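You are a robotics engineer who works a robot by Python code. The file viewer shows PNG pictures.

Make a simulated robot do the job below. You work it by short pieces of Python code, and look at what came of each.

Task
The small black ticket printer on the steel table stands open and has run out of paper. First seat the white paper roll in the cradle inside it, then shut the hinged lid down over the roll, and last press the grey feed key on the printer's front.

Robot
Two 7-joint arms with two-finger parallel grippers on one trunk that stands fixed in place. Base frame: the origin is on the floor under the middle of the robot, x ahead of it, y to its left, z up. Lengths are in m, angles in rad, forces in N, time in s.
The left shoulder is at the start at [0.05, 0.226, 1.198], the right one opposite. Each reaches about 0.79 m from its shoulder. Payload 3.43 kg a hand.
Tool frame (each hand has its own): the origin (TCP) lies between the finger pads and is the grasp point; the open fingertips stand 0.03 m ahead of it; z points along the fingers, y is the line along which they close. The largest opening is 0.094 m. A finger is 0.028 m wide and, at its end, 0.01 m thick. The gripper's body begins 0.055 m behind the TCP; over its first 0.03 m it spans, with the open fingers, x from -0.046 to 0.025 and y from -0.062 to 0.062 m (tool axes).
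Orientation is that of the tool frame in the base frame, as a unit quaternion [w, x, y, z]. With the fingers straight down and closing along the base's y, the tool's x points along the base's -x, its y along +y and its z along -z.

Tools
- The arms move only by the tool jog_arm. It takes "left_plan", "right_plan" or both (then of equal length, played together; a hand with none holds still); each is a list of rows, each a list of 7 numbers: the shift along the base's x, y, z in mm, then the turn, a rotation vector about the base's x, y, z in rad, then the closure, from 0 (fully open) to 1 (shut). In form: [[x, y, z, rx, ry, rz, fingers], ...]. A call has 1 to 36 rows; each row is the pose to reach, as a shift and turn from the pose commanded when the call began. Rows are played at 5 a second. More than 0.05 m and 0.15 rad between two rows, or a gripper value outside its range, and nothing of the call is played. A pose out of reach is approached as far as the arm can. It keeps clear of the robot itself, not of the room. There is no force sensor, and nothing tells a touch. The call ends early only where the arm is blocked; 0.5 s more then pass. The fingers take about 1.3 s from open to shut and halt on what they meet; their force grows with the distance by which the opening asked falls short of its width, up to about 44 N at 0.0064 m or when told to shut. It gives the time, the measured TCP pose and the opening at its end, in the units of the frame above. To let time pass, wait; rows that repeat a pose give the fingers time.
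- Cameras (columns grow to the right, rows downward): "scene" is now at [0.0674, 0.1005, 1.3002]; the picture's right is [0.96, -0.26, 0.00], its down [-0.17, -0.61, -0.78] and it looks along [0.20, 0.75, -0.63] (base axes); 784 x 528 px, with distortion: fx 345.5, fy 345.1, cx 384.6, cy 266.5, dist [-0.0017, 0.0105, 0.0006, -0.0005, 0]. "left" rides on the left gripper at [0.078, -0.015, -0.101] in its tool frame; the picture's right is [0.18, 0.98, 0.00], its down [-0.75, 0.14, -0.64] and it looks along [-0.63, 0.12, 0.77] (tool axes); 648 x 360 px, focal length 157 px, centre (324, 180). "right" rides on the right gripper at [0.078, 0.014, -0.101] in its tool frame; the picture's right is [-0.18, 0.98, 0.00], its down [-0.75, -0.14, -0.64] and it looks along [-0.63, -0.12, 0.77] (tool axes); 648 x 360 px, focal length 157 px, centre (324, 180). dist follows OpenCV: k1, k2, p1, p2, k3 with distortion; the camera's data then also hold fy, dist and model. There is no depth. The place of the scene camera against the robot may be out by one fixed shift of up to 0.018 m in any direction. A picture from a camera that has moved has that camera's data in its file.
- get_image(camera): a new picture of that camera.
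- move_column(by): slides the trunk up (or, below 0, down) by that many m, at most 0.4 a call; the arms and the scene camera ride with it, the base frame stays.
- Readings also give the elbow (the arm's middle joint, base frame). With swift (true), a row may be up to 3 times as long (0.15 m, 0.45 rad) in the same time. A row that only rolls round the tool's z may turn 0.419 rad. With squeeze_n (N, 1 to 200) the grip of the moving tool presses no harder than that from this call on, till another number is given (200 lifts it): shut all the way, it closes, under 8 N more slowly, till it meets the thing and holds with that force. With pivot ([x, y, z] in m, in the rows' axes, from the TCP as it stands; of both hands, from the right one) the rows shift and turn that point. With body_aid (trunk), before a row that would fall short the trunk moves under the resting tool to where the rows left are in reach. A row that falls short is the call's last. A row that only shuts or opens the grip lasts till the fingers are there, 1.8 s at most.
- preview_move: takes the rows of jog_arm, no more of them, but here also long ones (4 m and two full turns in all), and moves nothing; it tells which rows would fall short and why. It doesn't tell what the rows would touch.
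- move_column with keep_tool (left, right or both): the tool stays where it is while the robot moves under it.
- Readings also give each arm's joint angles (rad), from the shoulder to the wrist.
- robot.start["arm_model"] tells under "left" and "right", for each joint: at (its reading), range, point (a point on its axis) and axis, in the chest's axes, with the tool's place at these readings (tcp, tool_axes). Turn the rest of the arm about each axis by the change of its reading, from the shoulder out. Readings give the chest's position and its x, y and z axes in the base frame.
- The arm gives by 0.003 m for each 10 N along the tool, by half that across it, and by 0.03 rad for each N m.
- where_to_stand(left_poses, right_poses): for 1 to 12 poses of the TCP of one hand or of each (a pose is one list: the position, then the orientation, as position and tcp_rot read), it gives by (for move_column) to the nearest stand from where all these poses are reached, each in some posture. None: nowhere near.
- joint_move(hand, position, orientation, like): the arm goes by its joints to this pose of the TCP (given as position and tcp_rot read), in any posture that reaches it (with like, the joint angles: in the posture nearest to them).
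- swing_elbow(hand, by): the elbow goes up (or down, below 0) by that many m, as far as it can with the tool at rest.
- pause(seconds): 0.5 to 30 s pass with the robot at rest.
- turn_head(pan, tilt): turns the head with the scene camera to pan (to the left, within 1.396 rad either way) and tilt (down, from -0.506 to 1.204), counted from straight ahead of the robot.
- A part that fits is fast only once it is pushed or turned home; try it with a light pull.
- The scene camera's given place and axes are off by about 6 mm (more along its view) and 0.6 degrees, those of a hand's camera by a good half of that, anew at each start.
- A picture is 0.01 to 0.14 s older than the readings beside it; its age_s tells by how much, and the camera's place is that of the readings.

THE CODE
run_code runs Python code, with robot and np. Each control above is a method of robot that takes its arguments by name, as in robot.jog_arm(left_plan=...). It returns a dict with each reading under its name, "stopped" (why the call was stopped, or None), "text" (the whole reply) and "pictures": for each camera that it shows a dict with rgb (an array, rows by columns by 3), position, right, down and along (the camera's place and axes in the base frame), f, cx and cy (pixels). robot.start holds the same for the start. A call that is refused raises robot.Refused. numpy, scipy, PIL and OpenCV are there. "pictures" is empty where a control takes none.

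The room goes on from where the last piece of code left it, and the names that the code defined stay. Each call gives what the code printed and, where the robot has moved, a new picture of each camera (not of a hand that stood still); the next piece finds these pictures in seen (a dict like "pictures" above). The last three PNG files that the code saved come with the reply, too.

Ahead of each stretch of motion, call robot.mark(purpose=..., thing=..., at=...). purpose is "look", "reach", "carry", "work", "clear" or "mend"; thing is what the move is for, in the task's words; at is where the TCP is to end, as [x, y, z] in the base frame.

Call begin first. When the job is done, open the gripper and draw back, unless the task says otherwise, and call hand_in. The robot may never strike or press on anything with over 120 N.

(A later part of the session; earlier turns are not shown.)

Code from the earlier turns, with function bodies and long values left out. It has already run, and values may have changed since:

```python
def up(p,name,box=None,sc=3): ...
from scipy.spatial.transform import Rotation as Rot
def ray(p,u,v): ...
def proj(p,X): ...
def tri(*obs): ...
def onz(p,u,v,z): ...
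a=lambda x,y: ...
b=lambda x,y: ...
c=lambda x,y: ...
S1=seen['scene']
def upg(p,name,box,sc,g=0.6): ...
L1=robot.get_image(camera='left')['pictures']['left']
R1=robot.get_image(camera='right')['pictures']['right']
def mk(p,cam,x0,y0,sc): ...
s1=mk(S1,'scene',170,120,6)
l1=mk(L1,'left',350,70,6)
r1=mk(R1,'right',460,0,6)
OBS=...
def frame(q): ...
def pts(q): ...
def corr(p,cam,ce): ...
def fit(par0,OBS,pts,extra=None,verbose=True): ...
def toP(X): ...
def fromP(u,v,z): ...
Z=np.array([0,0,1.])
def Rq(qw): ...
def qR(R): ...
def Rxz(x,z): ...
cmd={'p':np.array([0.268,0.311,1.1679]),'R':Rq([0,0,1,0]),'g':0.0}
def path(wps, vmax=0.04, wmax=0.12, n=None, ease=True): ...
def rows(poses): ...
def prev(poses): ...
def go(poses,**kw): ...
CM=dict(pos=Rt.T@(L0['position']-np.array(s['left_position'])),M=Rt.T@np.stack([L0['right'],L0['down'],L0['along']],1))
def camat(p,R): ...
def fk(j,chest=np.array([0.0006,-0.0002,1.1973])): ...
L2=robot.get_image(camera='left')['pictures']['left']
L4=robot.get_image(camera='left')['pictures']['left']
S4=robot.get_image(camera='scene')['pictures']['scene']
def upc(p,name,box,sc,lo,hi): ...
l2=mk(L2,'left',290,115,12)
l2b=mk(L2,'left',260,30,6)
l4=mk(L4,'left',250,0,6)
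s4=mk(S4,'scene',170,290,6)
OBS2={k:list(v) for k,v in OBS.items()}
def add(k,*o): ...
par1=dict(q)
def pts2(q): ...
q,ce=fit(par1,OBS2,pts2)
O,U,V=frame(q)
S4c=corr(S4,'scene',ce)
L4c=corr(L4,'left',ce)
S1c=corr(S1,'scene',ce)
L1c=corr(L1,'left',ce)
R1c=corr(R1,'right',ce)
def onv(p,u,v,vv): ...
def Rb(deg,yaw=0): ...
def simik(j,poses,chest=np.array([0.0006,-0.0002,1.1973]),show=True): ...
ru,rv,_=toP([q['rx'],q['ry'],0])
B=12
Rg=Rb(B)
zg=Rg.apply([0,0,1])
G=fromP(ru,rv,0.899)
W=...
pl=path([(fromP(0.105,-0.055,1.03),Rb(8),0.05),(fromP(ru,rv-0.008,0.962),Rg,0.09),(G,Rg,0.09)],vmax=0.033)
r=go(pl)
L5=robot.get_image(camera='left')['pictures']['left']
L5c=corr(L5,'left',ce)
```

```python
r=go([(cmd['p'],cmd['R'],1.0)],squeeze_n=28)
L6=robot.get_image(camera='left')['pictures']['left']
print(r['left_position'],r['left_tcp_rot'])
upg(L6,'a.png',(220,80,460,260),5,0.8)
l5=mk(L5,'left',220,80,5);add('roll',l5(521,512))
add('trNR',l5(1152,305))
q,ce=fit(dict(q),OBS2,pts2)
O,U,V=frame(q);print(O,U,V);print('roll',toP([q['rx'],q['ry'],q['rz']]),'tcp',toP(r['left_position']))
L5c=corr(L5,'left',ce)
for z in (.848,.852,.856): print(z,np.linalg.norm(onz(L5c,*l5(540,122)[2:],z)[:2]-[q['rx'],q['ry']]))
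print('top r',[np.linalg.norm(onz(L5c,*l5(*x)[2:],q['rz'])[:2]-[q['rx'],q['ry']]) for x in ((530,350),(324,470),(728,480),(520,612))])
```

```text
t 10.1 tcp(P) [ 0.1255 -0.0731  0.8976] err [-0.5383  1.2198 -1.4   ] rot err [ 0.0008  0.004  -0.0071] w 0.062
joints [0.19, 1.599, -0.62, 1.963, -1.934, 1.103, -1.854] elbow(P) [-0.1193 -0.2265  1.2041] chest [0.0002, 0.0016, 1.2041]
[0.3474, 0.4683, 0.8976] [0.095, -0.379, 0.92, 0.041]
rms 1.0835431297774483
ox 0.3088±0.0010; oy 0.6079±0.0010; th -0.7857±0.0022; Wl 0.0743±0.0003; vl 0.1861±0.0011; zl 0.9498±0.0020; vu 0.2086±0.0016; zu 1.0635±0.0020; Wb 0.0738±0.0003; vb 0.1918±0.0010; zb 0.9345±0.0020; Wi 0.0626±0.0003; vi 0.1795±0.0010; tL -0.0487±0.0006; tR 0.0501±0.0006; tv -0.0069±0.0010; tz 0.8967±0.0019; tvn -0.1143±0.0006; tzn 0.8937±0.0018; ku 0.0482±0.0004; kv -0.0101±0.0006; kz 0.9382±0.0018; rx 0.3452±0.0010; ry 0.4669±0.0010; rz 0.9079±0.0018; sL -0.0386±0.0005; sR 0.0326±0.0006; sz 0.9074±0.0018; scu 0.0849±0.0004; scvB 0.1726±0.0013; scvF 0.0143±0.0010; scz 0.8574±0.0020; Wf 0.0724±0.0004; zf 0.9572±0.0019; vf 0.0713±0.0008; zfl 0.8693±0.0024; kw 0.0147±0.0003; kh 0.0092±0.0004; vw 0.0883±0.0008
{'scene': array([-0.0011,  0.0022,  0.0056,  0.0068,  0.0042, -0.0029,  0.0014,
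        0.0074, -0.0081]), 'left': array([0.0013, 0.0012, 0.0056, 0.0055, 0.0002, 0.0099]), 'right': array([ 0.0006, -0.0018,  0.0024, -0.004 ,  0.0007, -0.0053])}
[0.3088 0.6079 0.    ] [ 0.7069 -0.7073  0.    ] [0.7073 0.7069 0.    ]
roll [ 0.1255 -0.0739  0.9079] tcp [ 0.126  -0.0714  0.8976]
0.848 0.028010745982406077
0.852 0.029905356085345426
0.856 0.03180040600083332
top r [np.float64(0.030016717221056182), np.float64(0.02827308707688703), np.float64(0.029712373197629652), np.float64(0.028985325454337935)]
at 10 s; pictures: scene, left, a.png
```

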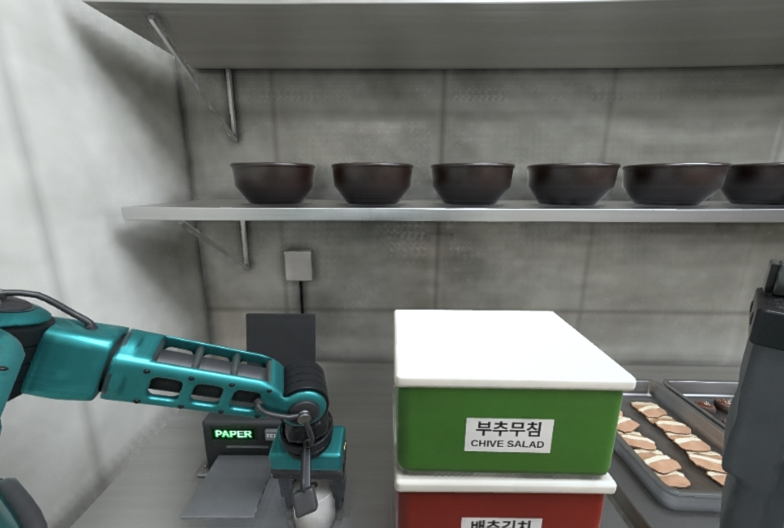

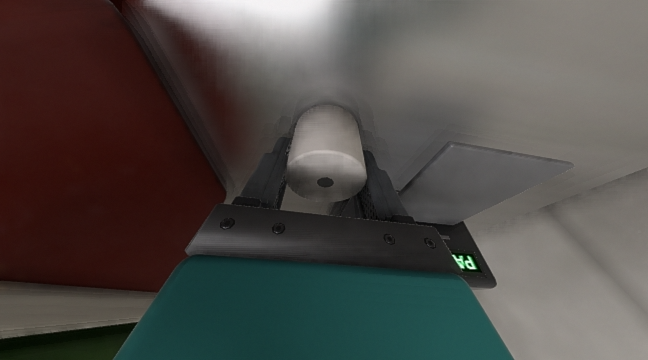

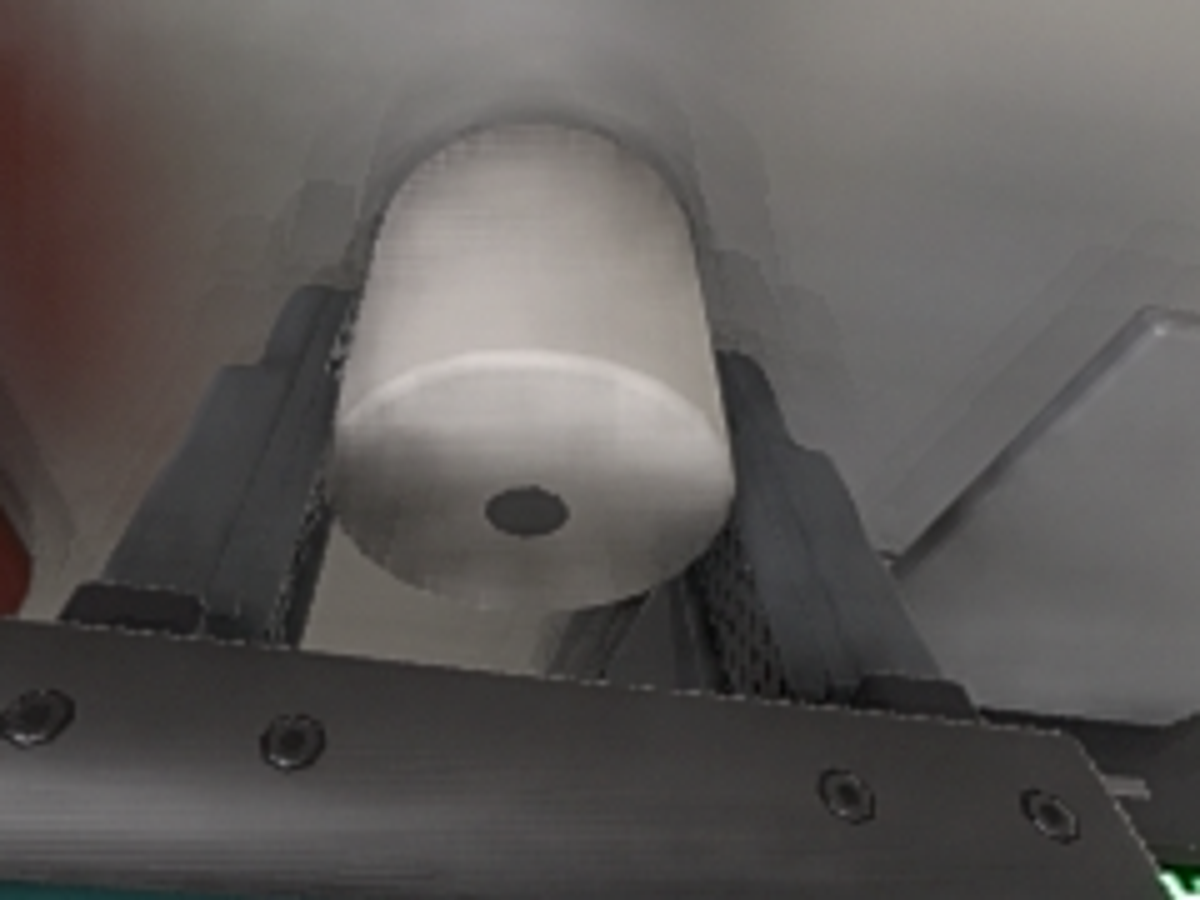

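```python
PL=fromP(0,0.136,0.9165)
pl=path([(fromP(0.118,-0.062,0.995),Rg,1),(fromP(0.065,0.015,1.028),Rg,1),(fromP(0.006,0.118,1.024),Rg,1),(fromP(0,0.136,0.985),Rg,1)],vmax=0.034,ease=False,n=12)
pl=[(fromP(0.126,-0.0725,0.911),Rg,1)]+pl
pl+=[(fromP(0,0.136,z),Rg,1) for z in (0.958,0.937,0.923,0.9165)]
for p,_,_ in pl: print(toP(p))
js=simik(r['left_joint angles'],pl[::3],chest=np.array(r['chest position']))
pv=prev(pl)
```

```text
[ 0.126  -0.0725  0.911 ]
[ 0.1256 -0.0714  0.9363]
[ 0.1229 -0.0682  0.9679]
[ 0.1191 -0.0634  0.9909]
[ 0.1111 -0.0526  1.006 ]
[ 0.0943 -0.0287  1.0187]
[ 0.0748 -0.0001  1.0266]
[0.058  0.0261 1.028 ]
[0.0405 0.0545 1.0276]
[0.0236 0.0832 1.0267]
[0.0105 0.1078 1.0251]
[0.0035 0.1247 1.0178]
[-0.     0.136  0.985]
[-0.     0.136  0.958]
[-0.     0.136  0.937]
[-0.     0.136  0.923]
[-0.      0.136   0.9165]
[ 0.126 -0.072  0.911] [ 0.2   1.63 -0.61  1.99 -1.91  1.1  -1.84] elbow [-0.118 -0.227  1.215] wrist [ 0.126 -0.112  1.097]
[ 0.119 -0.063  0.991] [ 0.28  1.8  -0.54  2.02 -1.68  1.17 -1.94] elbow [-0.125 -0.242  1.267] wrist [ 0.119 -0.103  1.177]
[ 0.075 -0.     1.027] [ 0.31  1.83 -0.51  1.76 -1.52  1.21 -2.25] elbow [-0.126 -0.246  1.275] wrist [ 0.075 -0.04   1.212]
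[0.024 0.083 1.027] [ 0.33  1.49 -0.19  1.3  -1.79  1.5  -2.61] elbow [-0.108 -0.218  1.182] wrist [0.024 0.044 1.212]
[-0.     0.136  0.985] [ 0.69  1.2  -0.24  0.9  -2.15  1.54 -2.91] elbow [-0.051 -0.191  1.129] wrist [0.    0.097 1.171]
[-0.     0.136  0.923] [ 0.6   1.14 -0.24  0.83 -2.14  1.41 -2.92] elbow [-0.045 -0.195  1.107] wrist [0.    0.097 1.109]
every row is in reach
at 10 s; pictures: scene
```

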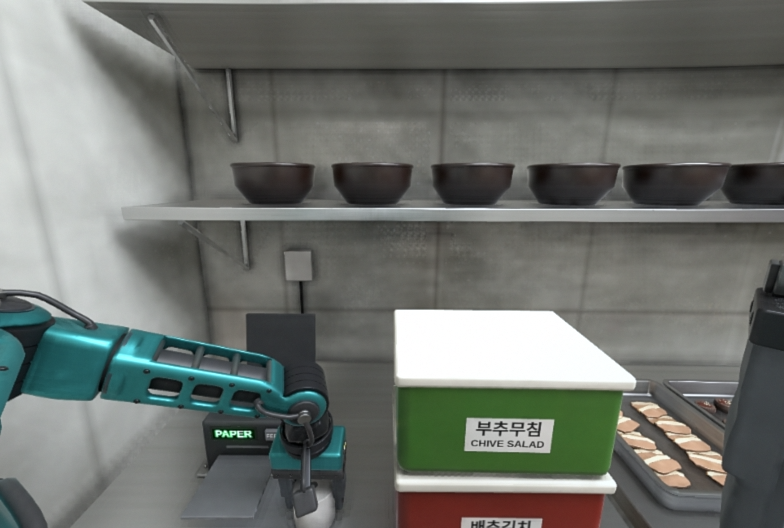

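```python
pl=pl[:11]+[(fromP(0.003,0.126,1.019),Rg,1),(fromP(0,0.135,1.003),Rg,1)]+[(fromP(0,0.136,z),Rg,1) for z in (0.979,0.955,0.936,0.923,0.9165)]
robot.mark(purpose="carry",thing="white paper roll into the cradle",at=PL.tolist())
r=go(pl)
L7=robot.get_image(camera='left')['pictures']['left'];S7=robot.get_image(camera='scene')['pictures']['scene']
upg(L7,'a.png',(220,80,460,260),5,0.6)
upg(S7,'b.png',(180,270,350,480),6,0.7)
```

```text
t 14.0 tcp(P) [0.0001 0.1377 0.9151] err [ 0.0702  1.7469 -1.4   ] rot err [ 0.0014 -0.0025 -0.0067] w 0.0618
joints [0.649, 1.155, -0.353, 0.785, -2.082, 1.361, -2.936] elbow(P) [-0.0402 -0.1903  1.1113] chest [0.0003, 0.0017, 1.2041]
at 14 s; pictures: scene, left, a.png, b.png
```

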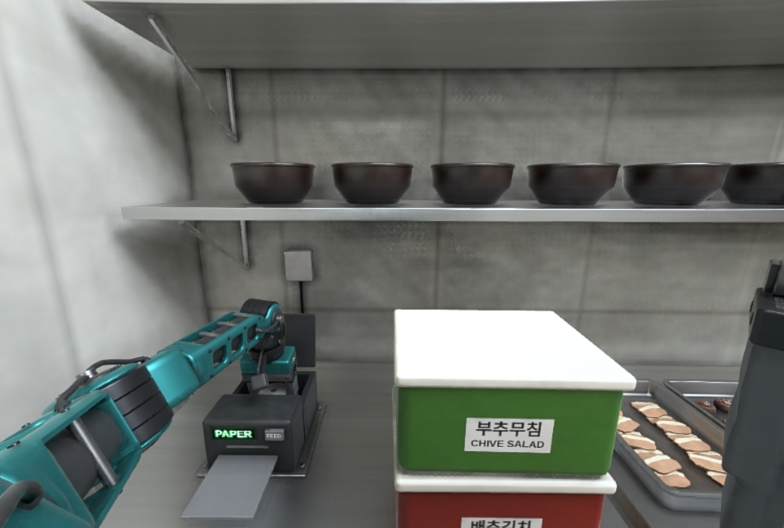

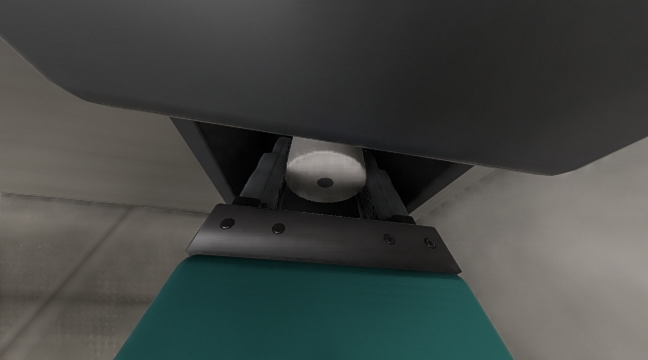

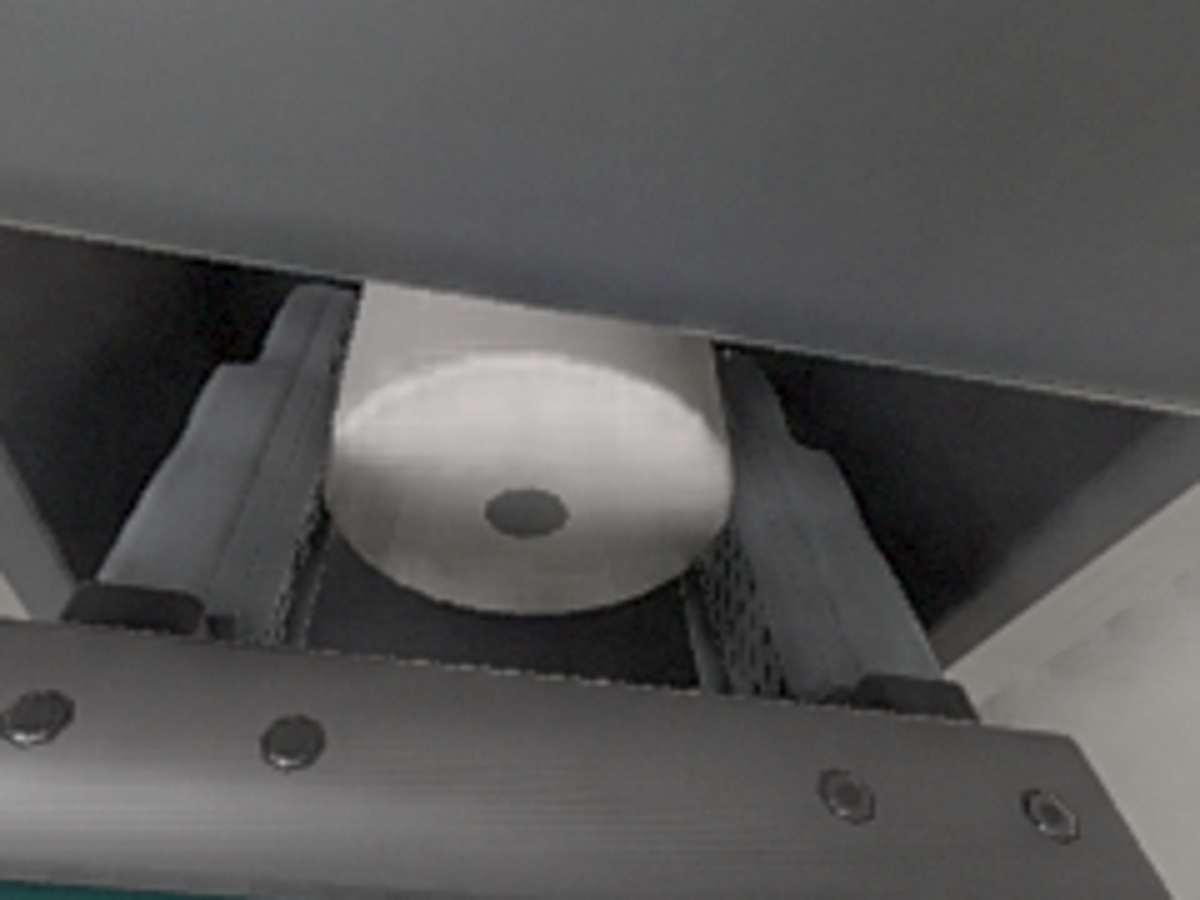

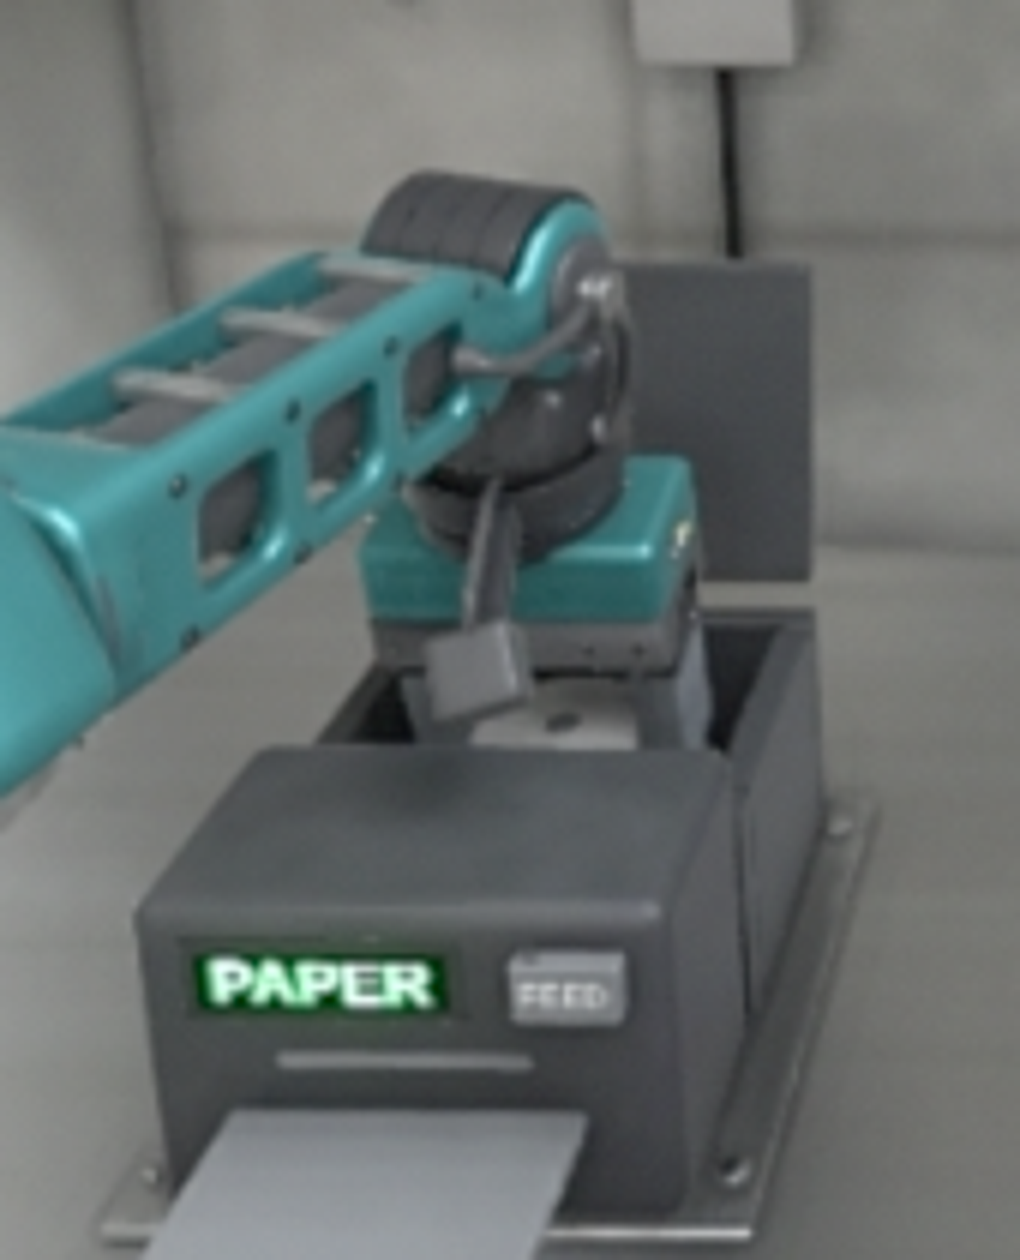

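```python
cc=corr(dict(position=CM['pos'],right=CM['M'][:,0],down=CM['M'][:,1],along=CM['M'][:,2],f=156.7,cx=324,cy=180),'left',ce)
for px,yy in (((130,812),-.047),((135,975),-.047),((770,915),.047),((708,1050),.047)):
    o,d=ray(cc,*l4(*px)[2:]);print(o+d*(yy-o[1])/d[1])
def tcp_for(v,z,b,u=0,corner=+1,yaw=0):
    R=Rb(b,yaw);return fromP(u,v,z)-R.apply([0.014*corner,0,0.03]),R
H=np.array([0.195,0.945])
g=0.2
wp=[(fromP(0,0.136,0.985),Rg,g),(*tcp_for(0.155,1.035,30),g),(*tcp_for(0.19,1.078,52),g),(*tcp_for(0.228,1.08,58),g),(*tcp_for(0.252,1.046,49),g)]
cmd['g']=g
plr=path(wp,vmax=0.03,wmax=0.11)
cmd['g']=1.0
def report(pl,j,chest):
    js=simik(j,pl,chest=chest,show=False)
    for (p,R,g_),jj in zip(pl,js):
        f=lambda x,z:toP(p+R.apply([x,0,z]))[1:]
        w=f(0,-.19);pp=fk(jj,chest)[2]
        dsh=np.hypot(max(0,.098-w[0]),max(0,1.279-w[1]))-.036
        print('u %.3f'%toP(p)[0],'tipLo',f(.014,.03).round(3),'tipHi',f(-.014,.03).round(3),'bodyBack',f(-.046,-.055).round(3),'cam',f(.078,-.101).round(3),'shelf %.3f'%dsh,'elb',toP(pp[3]).round(2),jj[4:].round(2))
    return js
js=report(plr,r['left_joint angles'],np.array(r['chest position']))
pv=prev(plr)
```

```text
[ 0.0107 -0.047   0.032 ]
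[-0.0172 -0.047   0.0313]
[0.015  0.047  0.0235]
[-0.0107  0.047   0.0239]
u -0.000 tipLo [0.129 0.9  ] tipHi [0.156 0.906] bodyBack [0.17  0.996] cam [0.039 1.015] shelf 0.125 elb [-0.05 -0.19  1.12] [-2.06  1.4  -2.9 ]
u -0.000 tipLo [0.129 0.929] tipHi [0.156 0.935] bodyBack [0.17  1.025] cam [0.039 1.044] shelf 0.096 elb [-0.05 -0.19  1.13] [-2.07  1.46 -2.89]
u -0.000 tipLo [0.129 0.958] tipHi [0.157 0.964] bodyBack [0.168 1.054] cam [0.037 1.071] shelf 0.068 elb [-0.06 -0.19  1.14] [-2.07  1.5  -2.87]
u -0.000 tipLo [0.137 0.989] tipHi [0.163 0.998] bodyBack [0.165 1.089] cam [0.033 1.091] shelf 0.045 elb [-0.08 -0.2   1.15] [-2.03  1.45 -2.8 ]
u -0.000 tipLo [0.147 1.018] tipHi [0.172 1.03 ] bodyBack [0.165 1.121] cam [0.033 1.109] shelf 0.029 elb [-0.09 -0.21  1.17] [-2.01  1.38 -2.75]
u -0.000 tipLo [0.157 1.039] tipHi [0.181 1.053] bodyBack [0.164 1.142] cam [0.034 1.117] shelf 0.027 elb [-0.1  -0.22  1.18] [-1.97  1.26 -2.69]
u 0.000 tipLo [0.165 1.054] tipHi [0.187 1.071] bodyBack [0.161 1.158] cam [0.035 1.12 ] shelf 0.033 elb [-0.12 -0.23  1.22] [-1.85  1.05 -2.58]
u -0.000 tipLo [0.174 1.068] tipHi [0.194 1.087] bodyBack [0.159 1.171] cam [0.037 1.119] shelf 0.042 elb [-0.12 -0.24  1.25] [-1.83  0.87 -2.47]
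u 0.000 tipLo [0.184 1.077] tipHi [0.203 1.098] bodyBack [0.159 1.177] cam [0.043 1.113] shelf 0.051 elb [-0.12 -0.24  1.26] [-1.92  0.74 -2.35]
u -0.000 tipLo [0.207 1.079] tipHi [0.223 1.102] bodyBack [0.172 1.177] cam [0.063 1.102] shelf 0.053 elb [-0.12 -0.23  1.24] [-2.07  0.69 -2.3 ]
u 0.000 tipLo [0.235 1.077] tipHi [0.251 1.1  ] bodyBack [0.199 1.174] cam [0.091 1.098] shelf 0.040 elb [-0.1  -0.21  1.16] [-2.26  0.87 -2.61]
u -0.000 tipLo [0.248 1.058] tipHi [0.265 1.08 ] bodyBack [0.219 1.158] cam [0.106 1.09 ] shelf 0.037 elb [-0.07 -0.19  1.14] [-2.31  0.97 -2.8 ]
u 0.000 tipLo [0.252 1.046] tipHi [0.27  1.067] bodyBack [0.227 1.147] cam [0.111 1.084] shelf 0.042 elb [-0.05 -0.19  1.14] [-2.32  0.99 -2.86]
every row is in reach
at 14 s; pictures: scene
```

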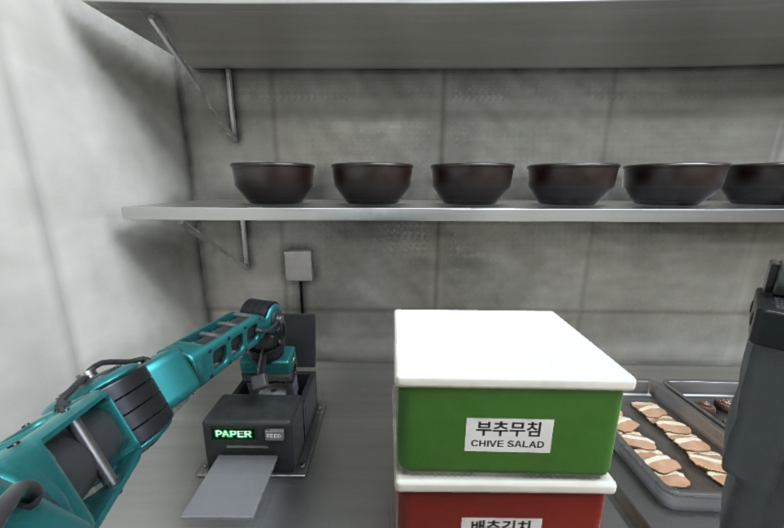

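```python
robot.mark(purpose="clear",thing="white paper roll",at=cmd['p'].tolist())
r=go([(cmd['p'],cmd['R'],0.2)])
assert 0.071<r['left_gripper_width']<0.08
wp=[(fromP(0,0.136,0.98),Rg,g),(*tcp_for(0.155,1.03,33),g),(*tcp_for(0.19,1.078,53),g),(*tcp_for(0.228,1.08,58),g),(*tcp_for(0.25,1.044,49),g)]
plr=path(wp,vmax=0.03,wmax=0.11)
robot.mark(purpose="reach",thing="hinged lid",at=plr[-1][0].tolist())
r=go(plr)
L8=robot.get_image(camera='left')['pictures']['left'];S8=robot.get_image(camera='scene')['pictures']['scene']
upg(L8,'a.png',(180,0,500,260),4,0.6)
upg(S8,'b.png',(180,230,370,480),5,0.7)
```

```text
t 14.8 tcp(P) [0.0002 0.1376 0.9151] err [ 0.2116  1.6055 -1.4   ] rot err [ 0.0014 -0.0025 -0.0067] w 0.075
joints [0.648, 1.155, -0.353, 0.787, -2.082, 1.36, -2.936] elbow(P) [-0.0402 -0.1903  1.1113] chest [0.0002, 0.0016, 1.2041]
t 17.9 tcp(P) [0.0001 0.2401 1.072 ] err [ 0.1082  3.5217 -2.2477] rot err [-0.0012  0.0049 -0.0001] w 0.075
joints [0.803, 1.225, -0.312, 0.887, -2.306, 0.972, -2.873] elbow(P) [-0.0492 -0.1894  1.1398] chest [0.0003, 0.0015, 1.2039]
at 18 s; pictures: scene, left, a.png, b.png
```

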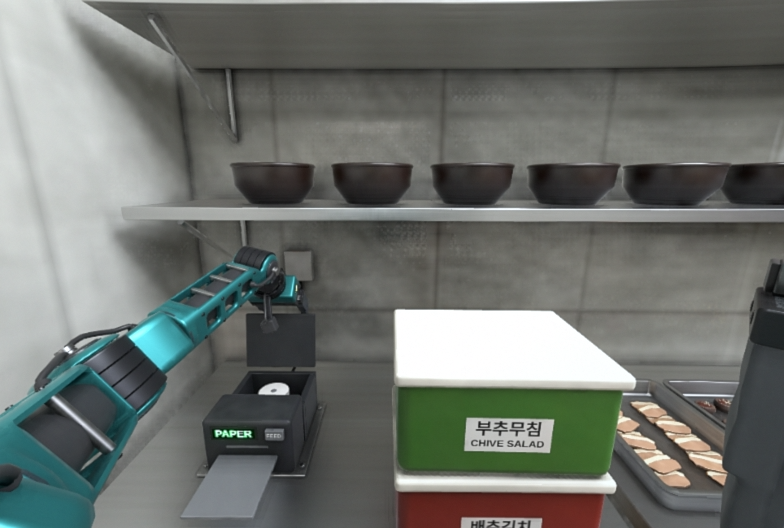

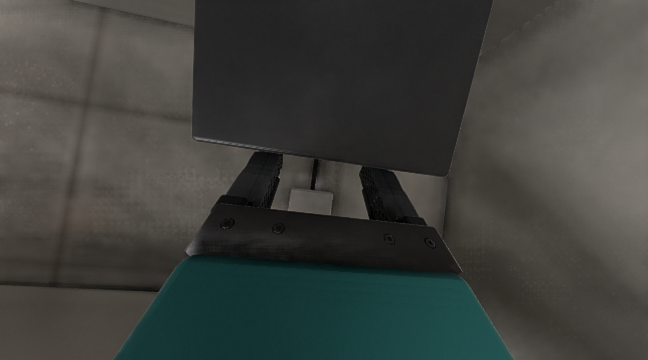

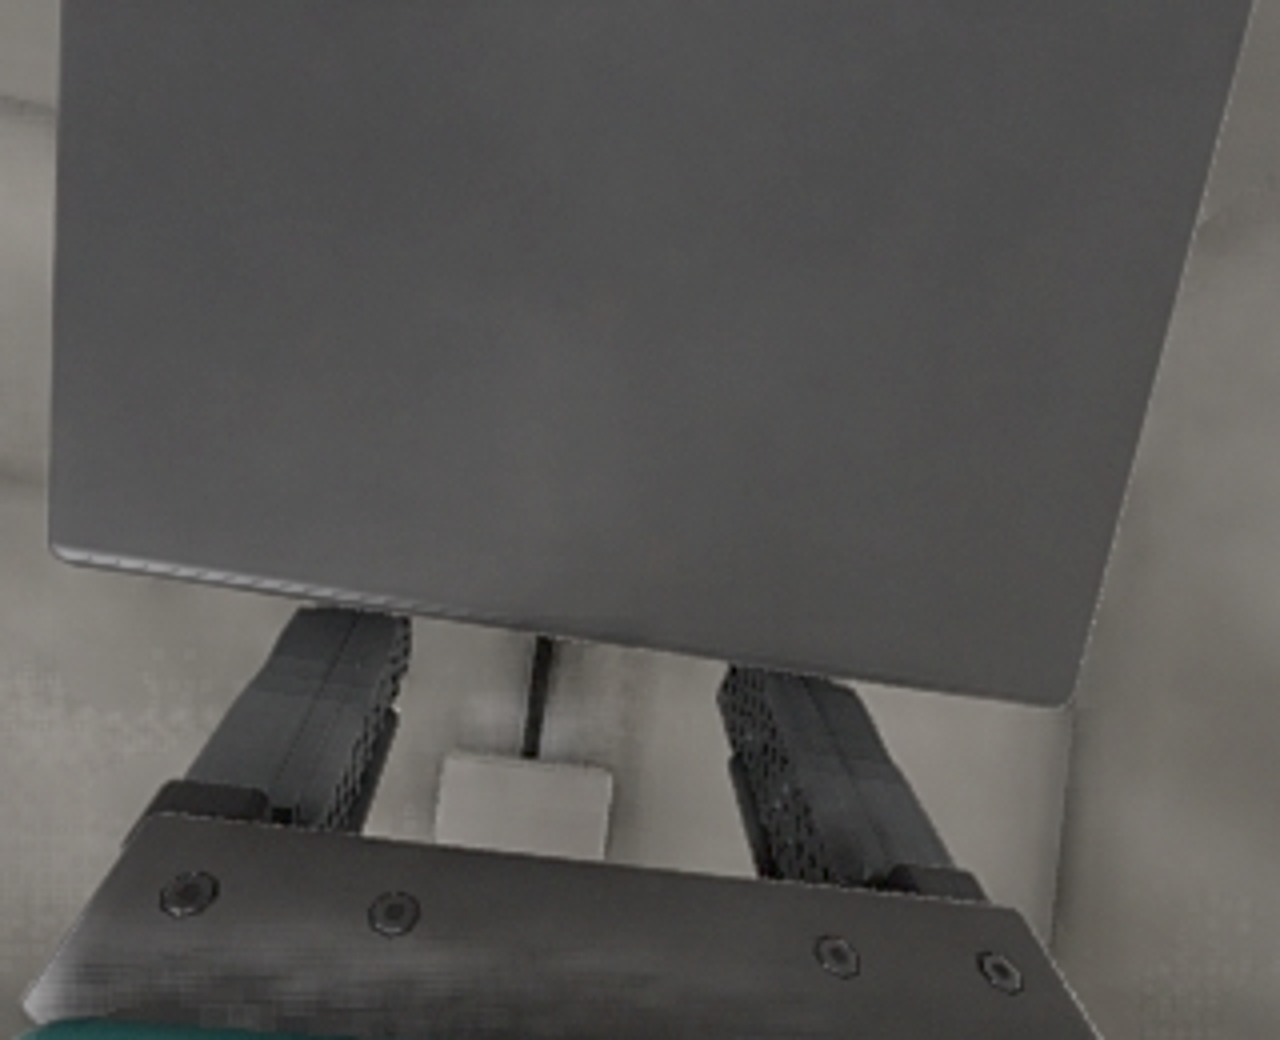

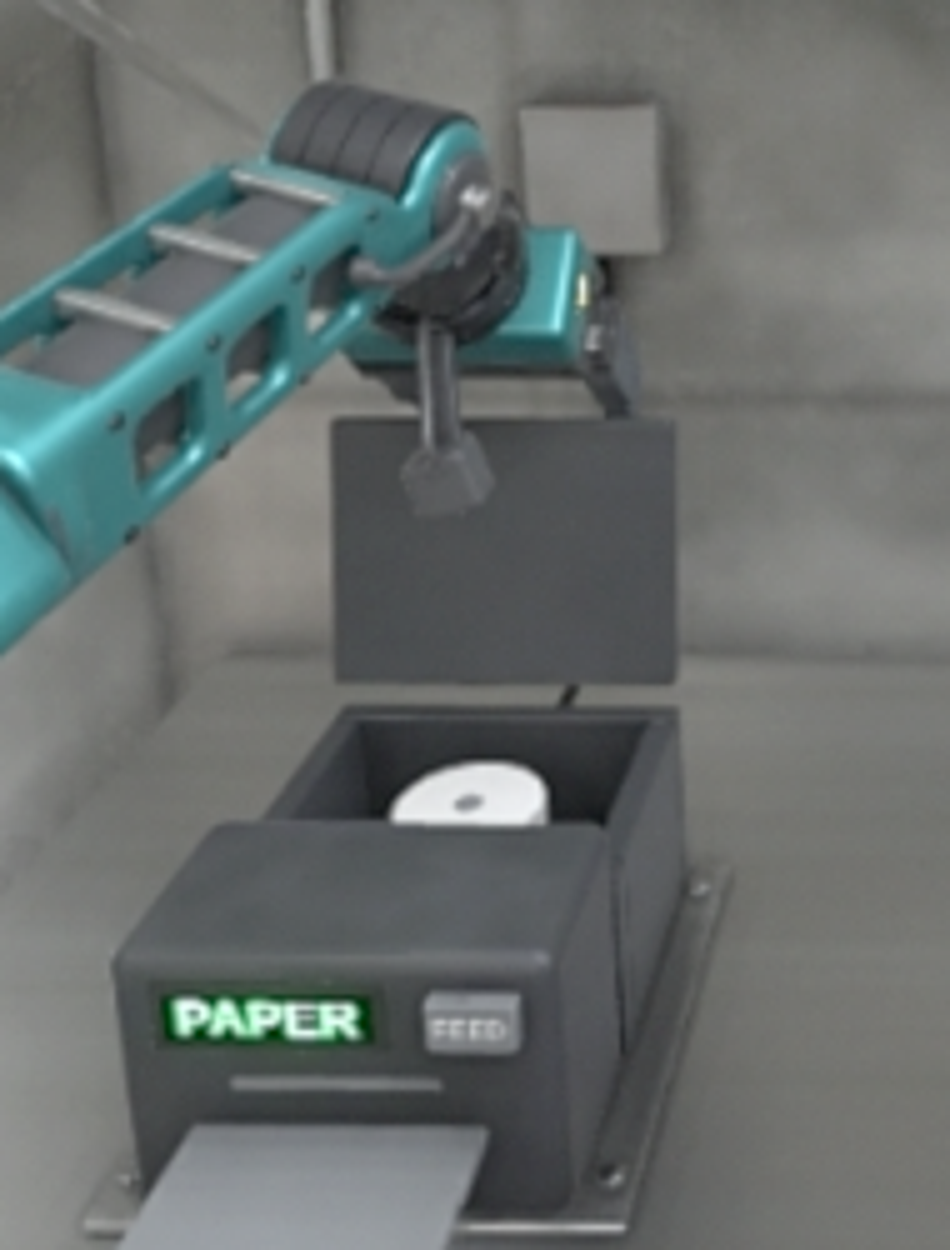

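```python
l8=mk(L8,'left',180,0,4);L8c=corr(L8,'left',ce)
def onu(p,u,v,uu):
    o,d=ray(p,u,v);return toP(o+d*(uu-(o-O)@U)/(d@U))
for px,uu in (((50,543),.0743),((56,562),.0743),((1079,685),-.0743),((1066,709),-.0743)): print(onu(L8c,*l8(*px)[2:],uu))
print(proj(L8c,[pts2(q)['lidTR'],pts2(q)['lidTL']]),l8(50,543)[2:],l8(1079,685)[2:])
def lidE(phi,rad=0.119,th=0.0):
    f=np.radians(phi);return H+rad*np.array([-np.cos(f),np.sin(f)])+th*np.array([np.sin(f),np.cos(f)])
print('model outer top corner',lidE(101.2,th=-0.002),'inner',lidE(101.2,th=-0.0095))
def arcpose(phi,b,over=0.028,lift=0.0):
    bb=np.radians(b);zz=np.array([np.sin(bb),-np.cos(bb)])
    if phi>=90-b: T=lidE(phi,th=0.0)+over*zz
    else: T=lidE(phi,rad=0.119-over,th=0.0)
    return (*tcp_for(T[0],T[1]+lift,b),g)
pla=[arcpose(ph,b,lift=lf) for ph,b,lf in ((103,48.5,.002),(97,48,.002),(89,47,.002),(80,46,.002),(70,45,.002),(60,44,.002),(50,43,.002),(40,42,.002),(30,41,.002),(22,40,.002),(18,40,.002))]
js=report(pla,r['left_joint angles'],np.array(r['chest position']))
pv=prev(pla)
```

```text
[0.0743 0.2089 1.0633]
[0.0743 0.2105 1.0654]
[-0.0743  0.205   1.062 ]
[-0.0743  0.2069  1.0656]
[[191.4467 135.4638]
 [443.9524 173.6207]] (192.0, 135.25) (449.25, 170.75)
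model outer top corner [0.2162 1.0621] inner [0.2088 1.0636]
u 0.000 tipLo [0.243 1.044] tipHi [0.261 1.065] bodyBack [0.219 1.146] cam [0.102 1.083] shelf 0.043 elb [-0.06 -0.19  1.14] [-2.27  0.98 -2.8 ]
u 0.000 tipLo [0.23  1.046] tipHi [0.249 1.067] bodyBack [0.207 1.148] cam [0.09  1.086] shelf 0.042 elb [-0.08 -0.2   1.15] [-2.22  0.99 -2.73]
u -0.000 tipLo [0.213 1.047] tipHi [0.232 1.067] bodyBack [0.192 1.149] cam [0.074 1.089] shelf 0.044 elb [-0.1  -0.21  1.17] [-2.14  0.97 -2.64]
u 0.000 tipLo [0.194 1.045] tipHi [0.214 1.065] bodyBack [0.175 1.147] cam [0.056 1.09 ] shelf 0.052 elb [-0.12 -0.22  1.21] [-1.97  0.85 -2.49]
u -0.000 tipLo [0.174 1.039] tipHi [0.194 1.059] bodyBack [0.156 1.142] cam [0.036 1.086] shelf 0.066 elb [-0.12 -0.23  1.26] [-1.84  0.7  -2.35]
u -0.000 tipLo [0.155 1.03 ] tipHi [0.175 1.049] bodyBack [0.139 1.133] cam [0.018 1.08 ] shelf 0.082 elb [-0.12 -0.24  1.28] [-1.83  0.65 -2.26]
u -0.000 tipLo [0.138 1.018] tipHi [0.158 1.037] bodyBack [0.124 1.121] cam [0.001 1.07 ] shelf 0.099 elb [-0.12 -0.25  1.29] [-1.85  0.61 -2.18]
u -0.000 tipLo [0.125 1.005] tipHi [0.146 1.024] bodyBack [0.113 1.109] cam [-0.01  1.06] shelf 0.113 elb [-0.12 -0.25  1.3 ] [-1.87  0.58 -2.13]
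u -0.000 tipLo [0.116 0.992] tipHi [0.137 1.011] bodyBack [0.106 1.096] cam [-0.018  1.049] shelf 0.124 elb [-0.12 -0.25  1.3 ] [-1.9   0.57 -2.09]
u 0.000 tipLo [0.111 0.981] tipHi [0.132 0.999] bodyBack [0.102 1.085] cam [-0.023  1.04 ] shelf 0.133 elb [-0.12 -0.25  1.29] [-1.91  0.56 -2.07]
u 0.000 tipLo [0.108 0.975] tipHi [0.13  0.993] bodyBack [0.1   1.079] cam [-0.025  1.034] shelf 0.138 elb [-0.12 -0.25  1.29] [-1.94  0.55 -2.05]
every row is in reach
at 18 s; pictures: scene
```

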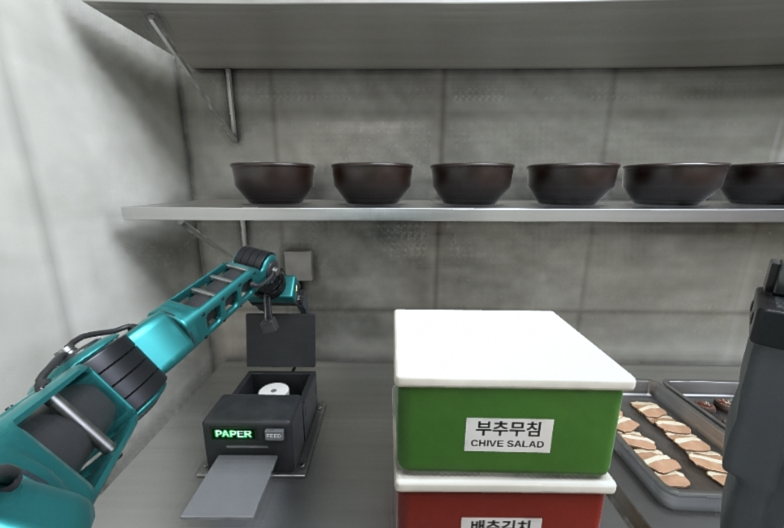

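```python
pla=[arcpose(ph,b,lift=lf) for ph,b,lf in ((103,48.5,.002),(99,48,.003),(94,47.5,.003),(87,47,.003),(79,46,.003),(70,45,.003),(60,44,.002),(50,43,.002),(40,42,.002),(30,41,.002),(22,40,.002),(17,40,.002))]
robot.mark(purpose="work",thing="hinged lid",at=pla[-1][0].tolist())
r=go(pla)
L9=robot.get_image(camera='left')['pictures']['left'];S9=robot.get_image(camera='scene')['pictures']['scene']
upg(L9,'a.png',(180,0,500,260),4,0.6)
upg(S9,'b.png',(170,280,370,500),5,0.7)
```

```text
t 20.6 tcp(P) [0.0006 0.0911 1.0164] err [ 0.58   -8.2686 10.8138] rot err [ 0.0086 -0.0062  0.0035] w 0.075
joints [0.264, 1.927, -0.798, 1.641, -1.941, 0.564, -2.04] elbow(P) [-0.1236 -0.2593  1.2985] chest [-0.0027, -0.0037, 1.2022]
at 21 s; pictures: scene, right, left, a.png, b.png
```

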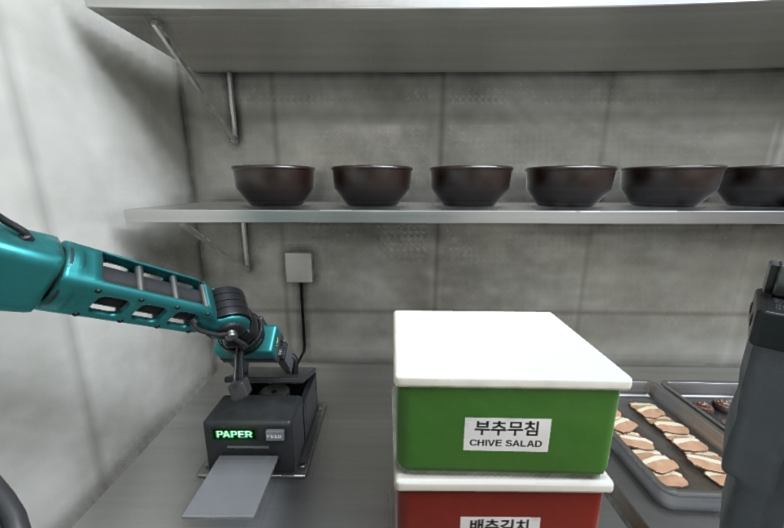

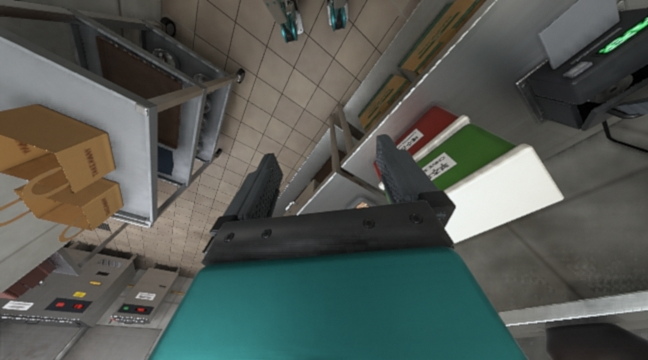

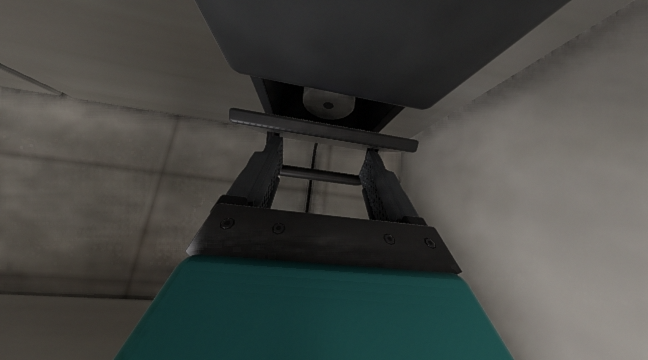

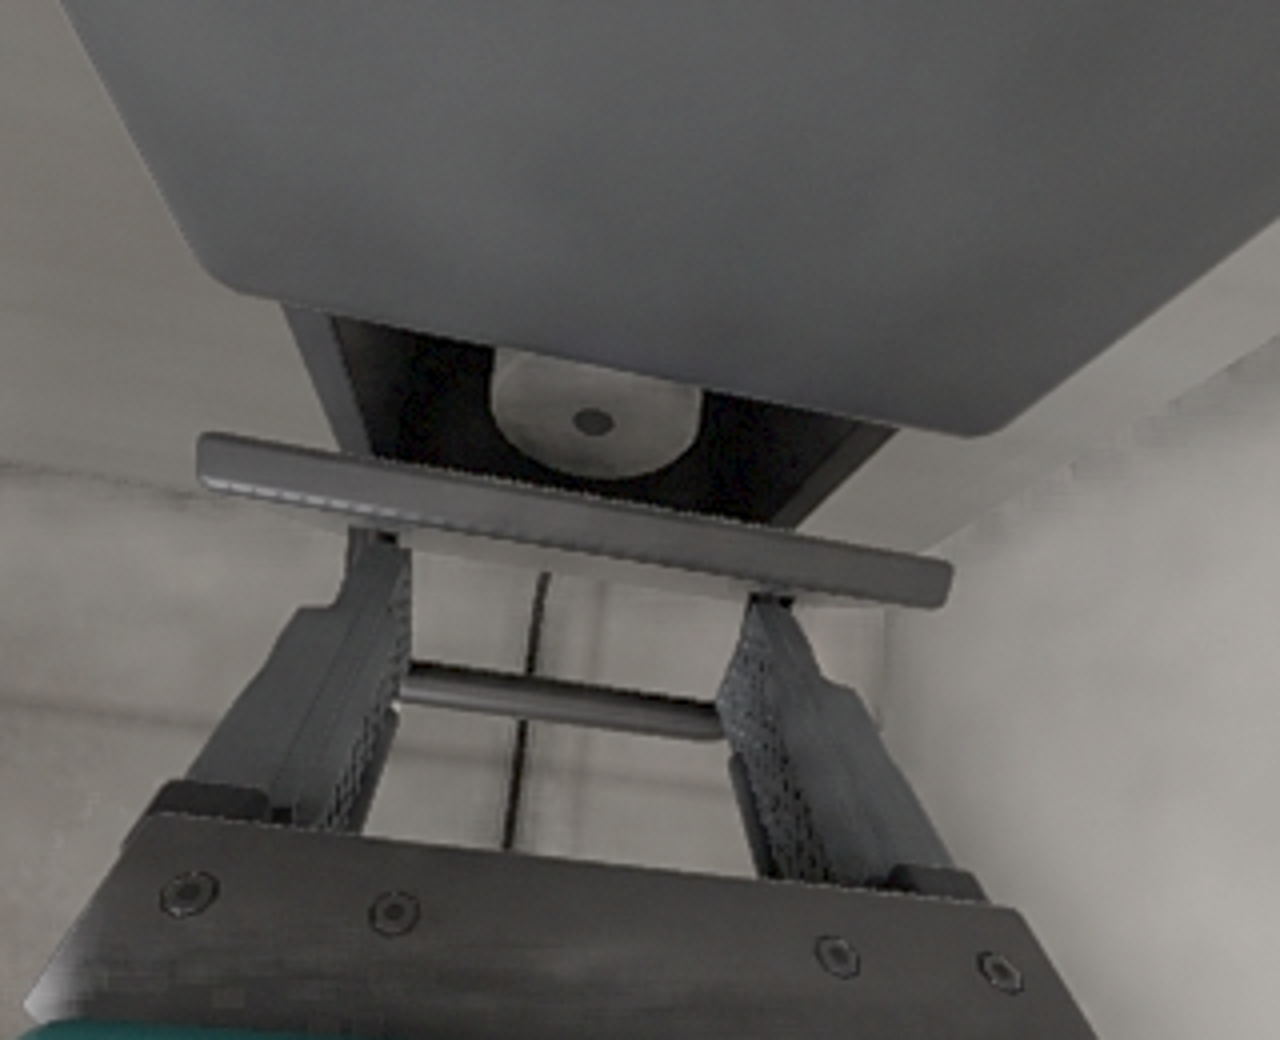

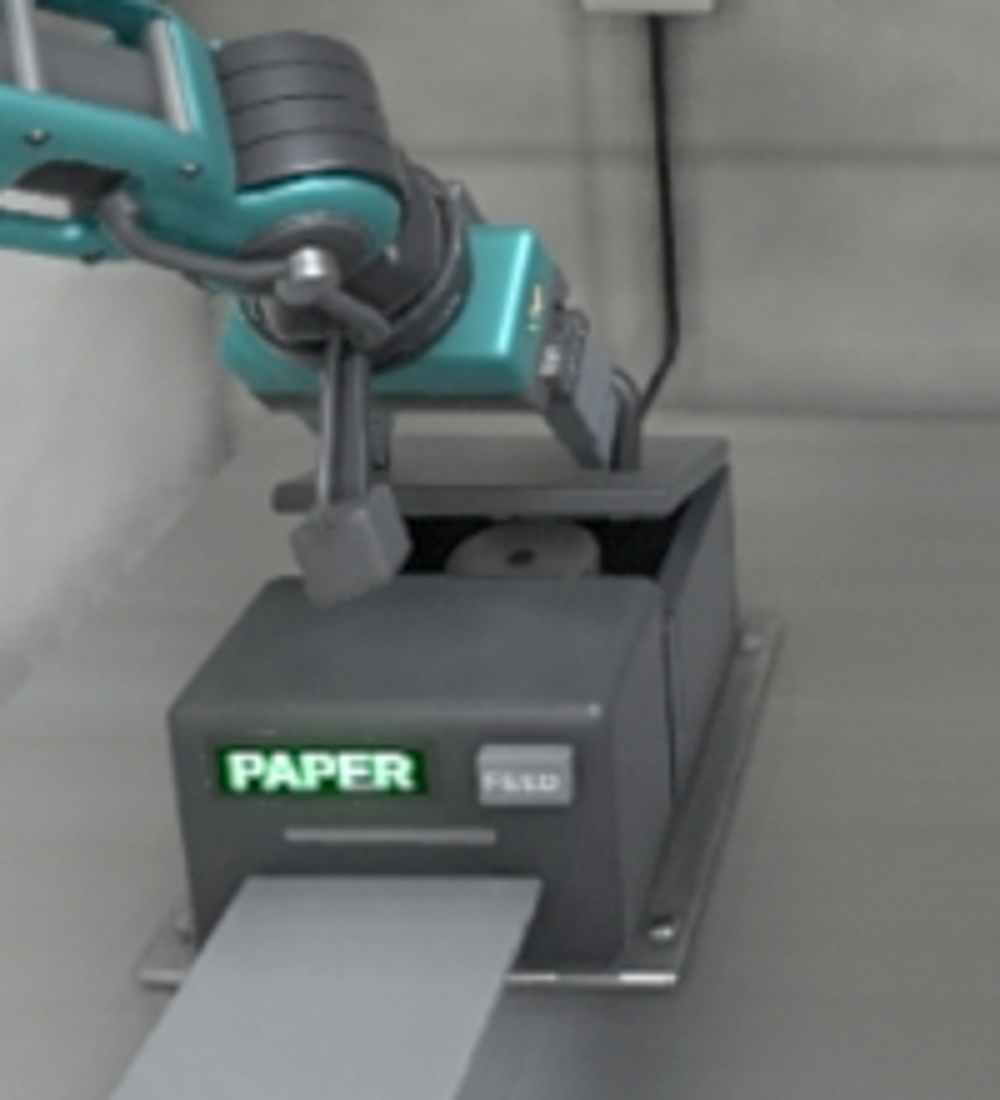

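```python
tp=fromP(0,0.083,1.017)
robot.mark(purpose="mend",thing="ease the fingertips off the lid's handle",at=tp.tolist())
r=go(path([(tp,cmd['R'],g)],n=2))
L10=robot.get_image(camera='left')['pictures']['left'];S10=robot.get_image(camera='scene')['pictures']['scene'];R10=robot.get_image(camera='right')['pictures']['right']
upg(L10,'a.png',(200,40,460,230),5,0.6)
upg(S10,'b.png',(200,320,340,440),8,0.7)
upg(R10,'c.png',(520,0,648,170),7,0.7)
```

```text
t 22.2 tcp(P) [-0.0003  0.0846  1.016 ] err [-0.2664  1.643  -1.    ] rot err [ 0.0003  0.0027 -0.0027] w 0.075
joints [0.278, 1.963, -0.826, 1.686, -1.939, 0.553, -2.018] elbow(P) [-0.1248 -0.2605  1.3072] chest [-0.0005, 0.0008, 1.2034]
at 22 s; pictures: scene, right, left, a.png, b.png, c.png
```

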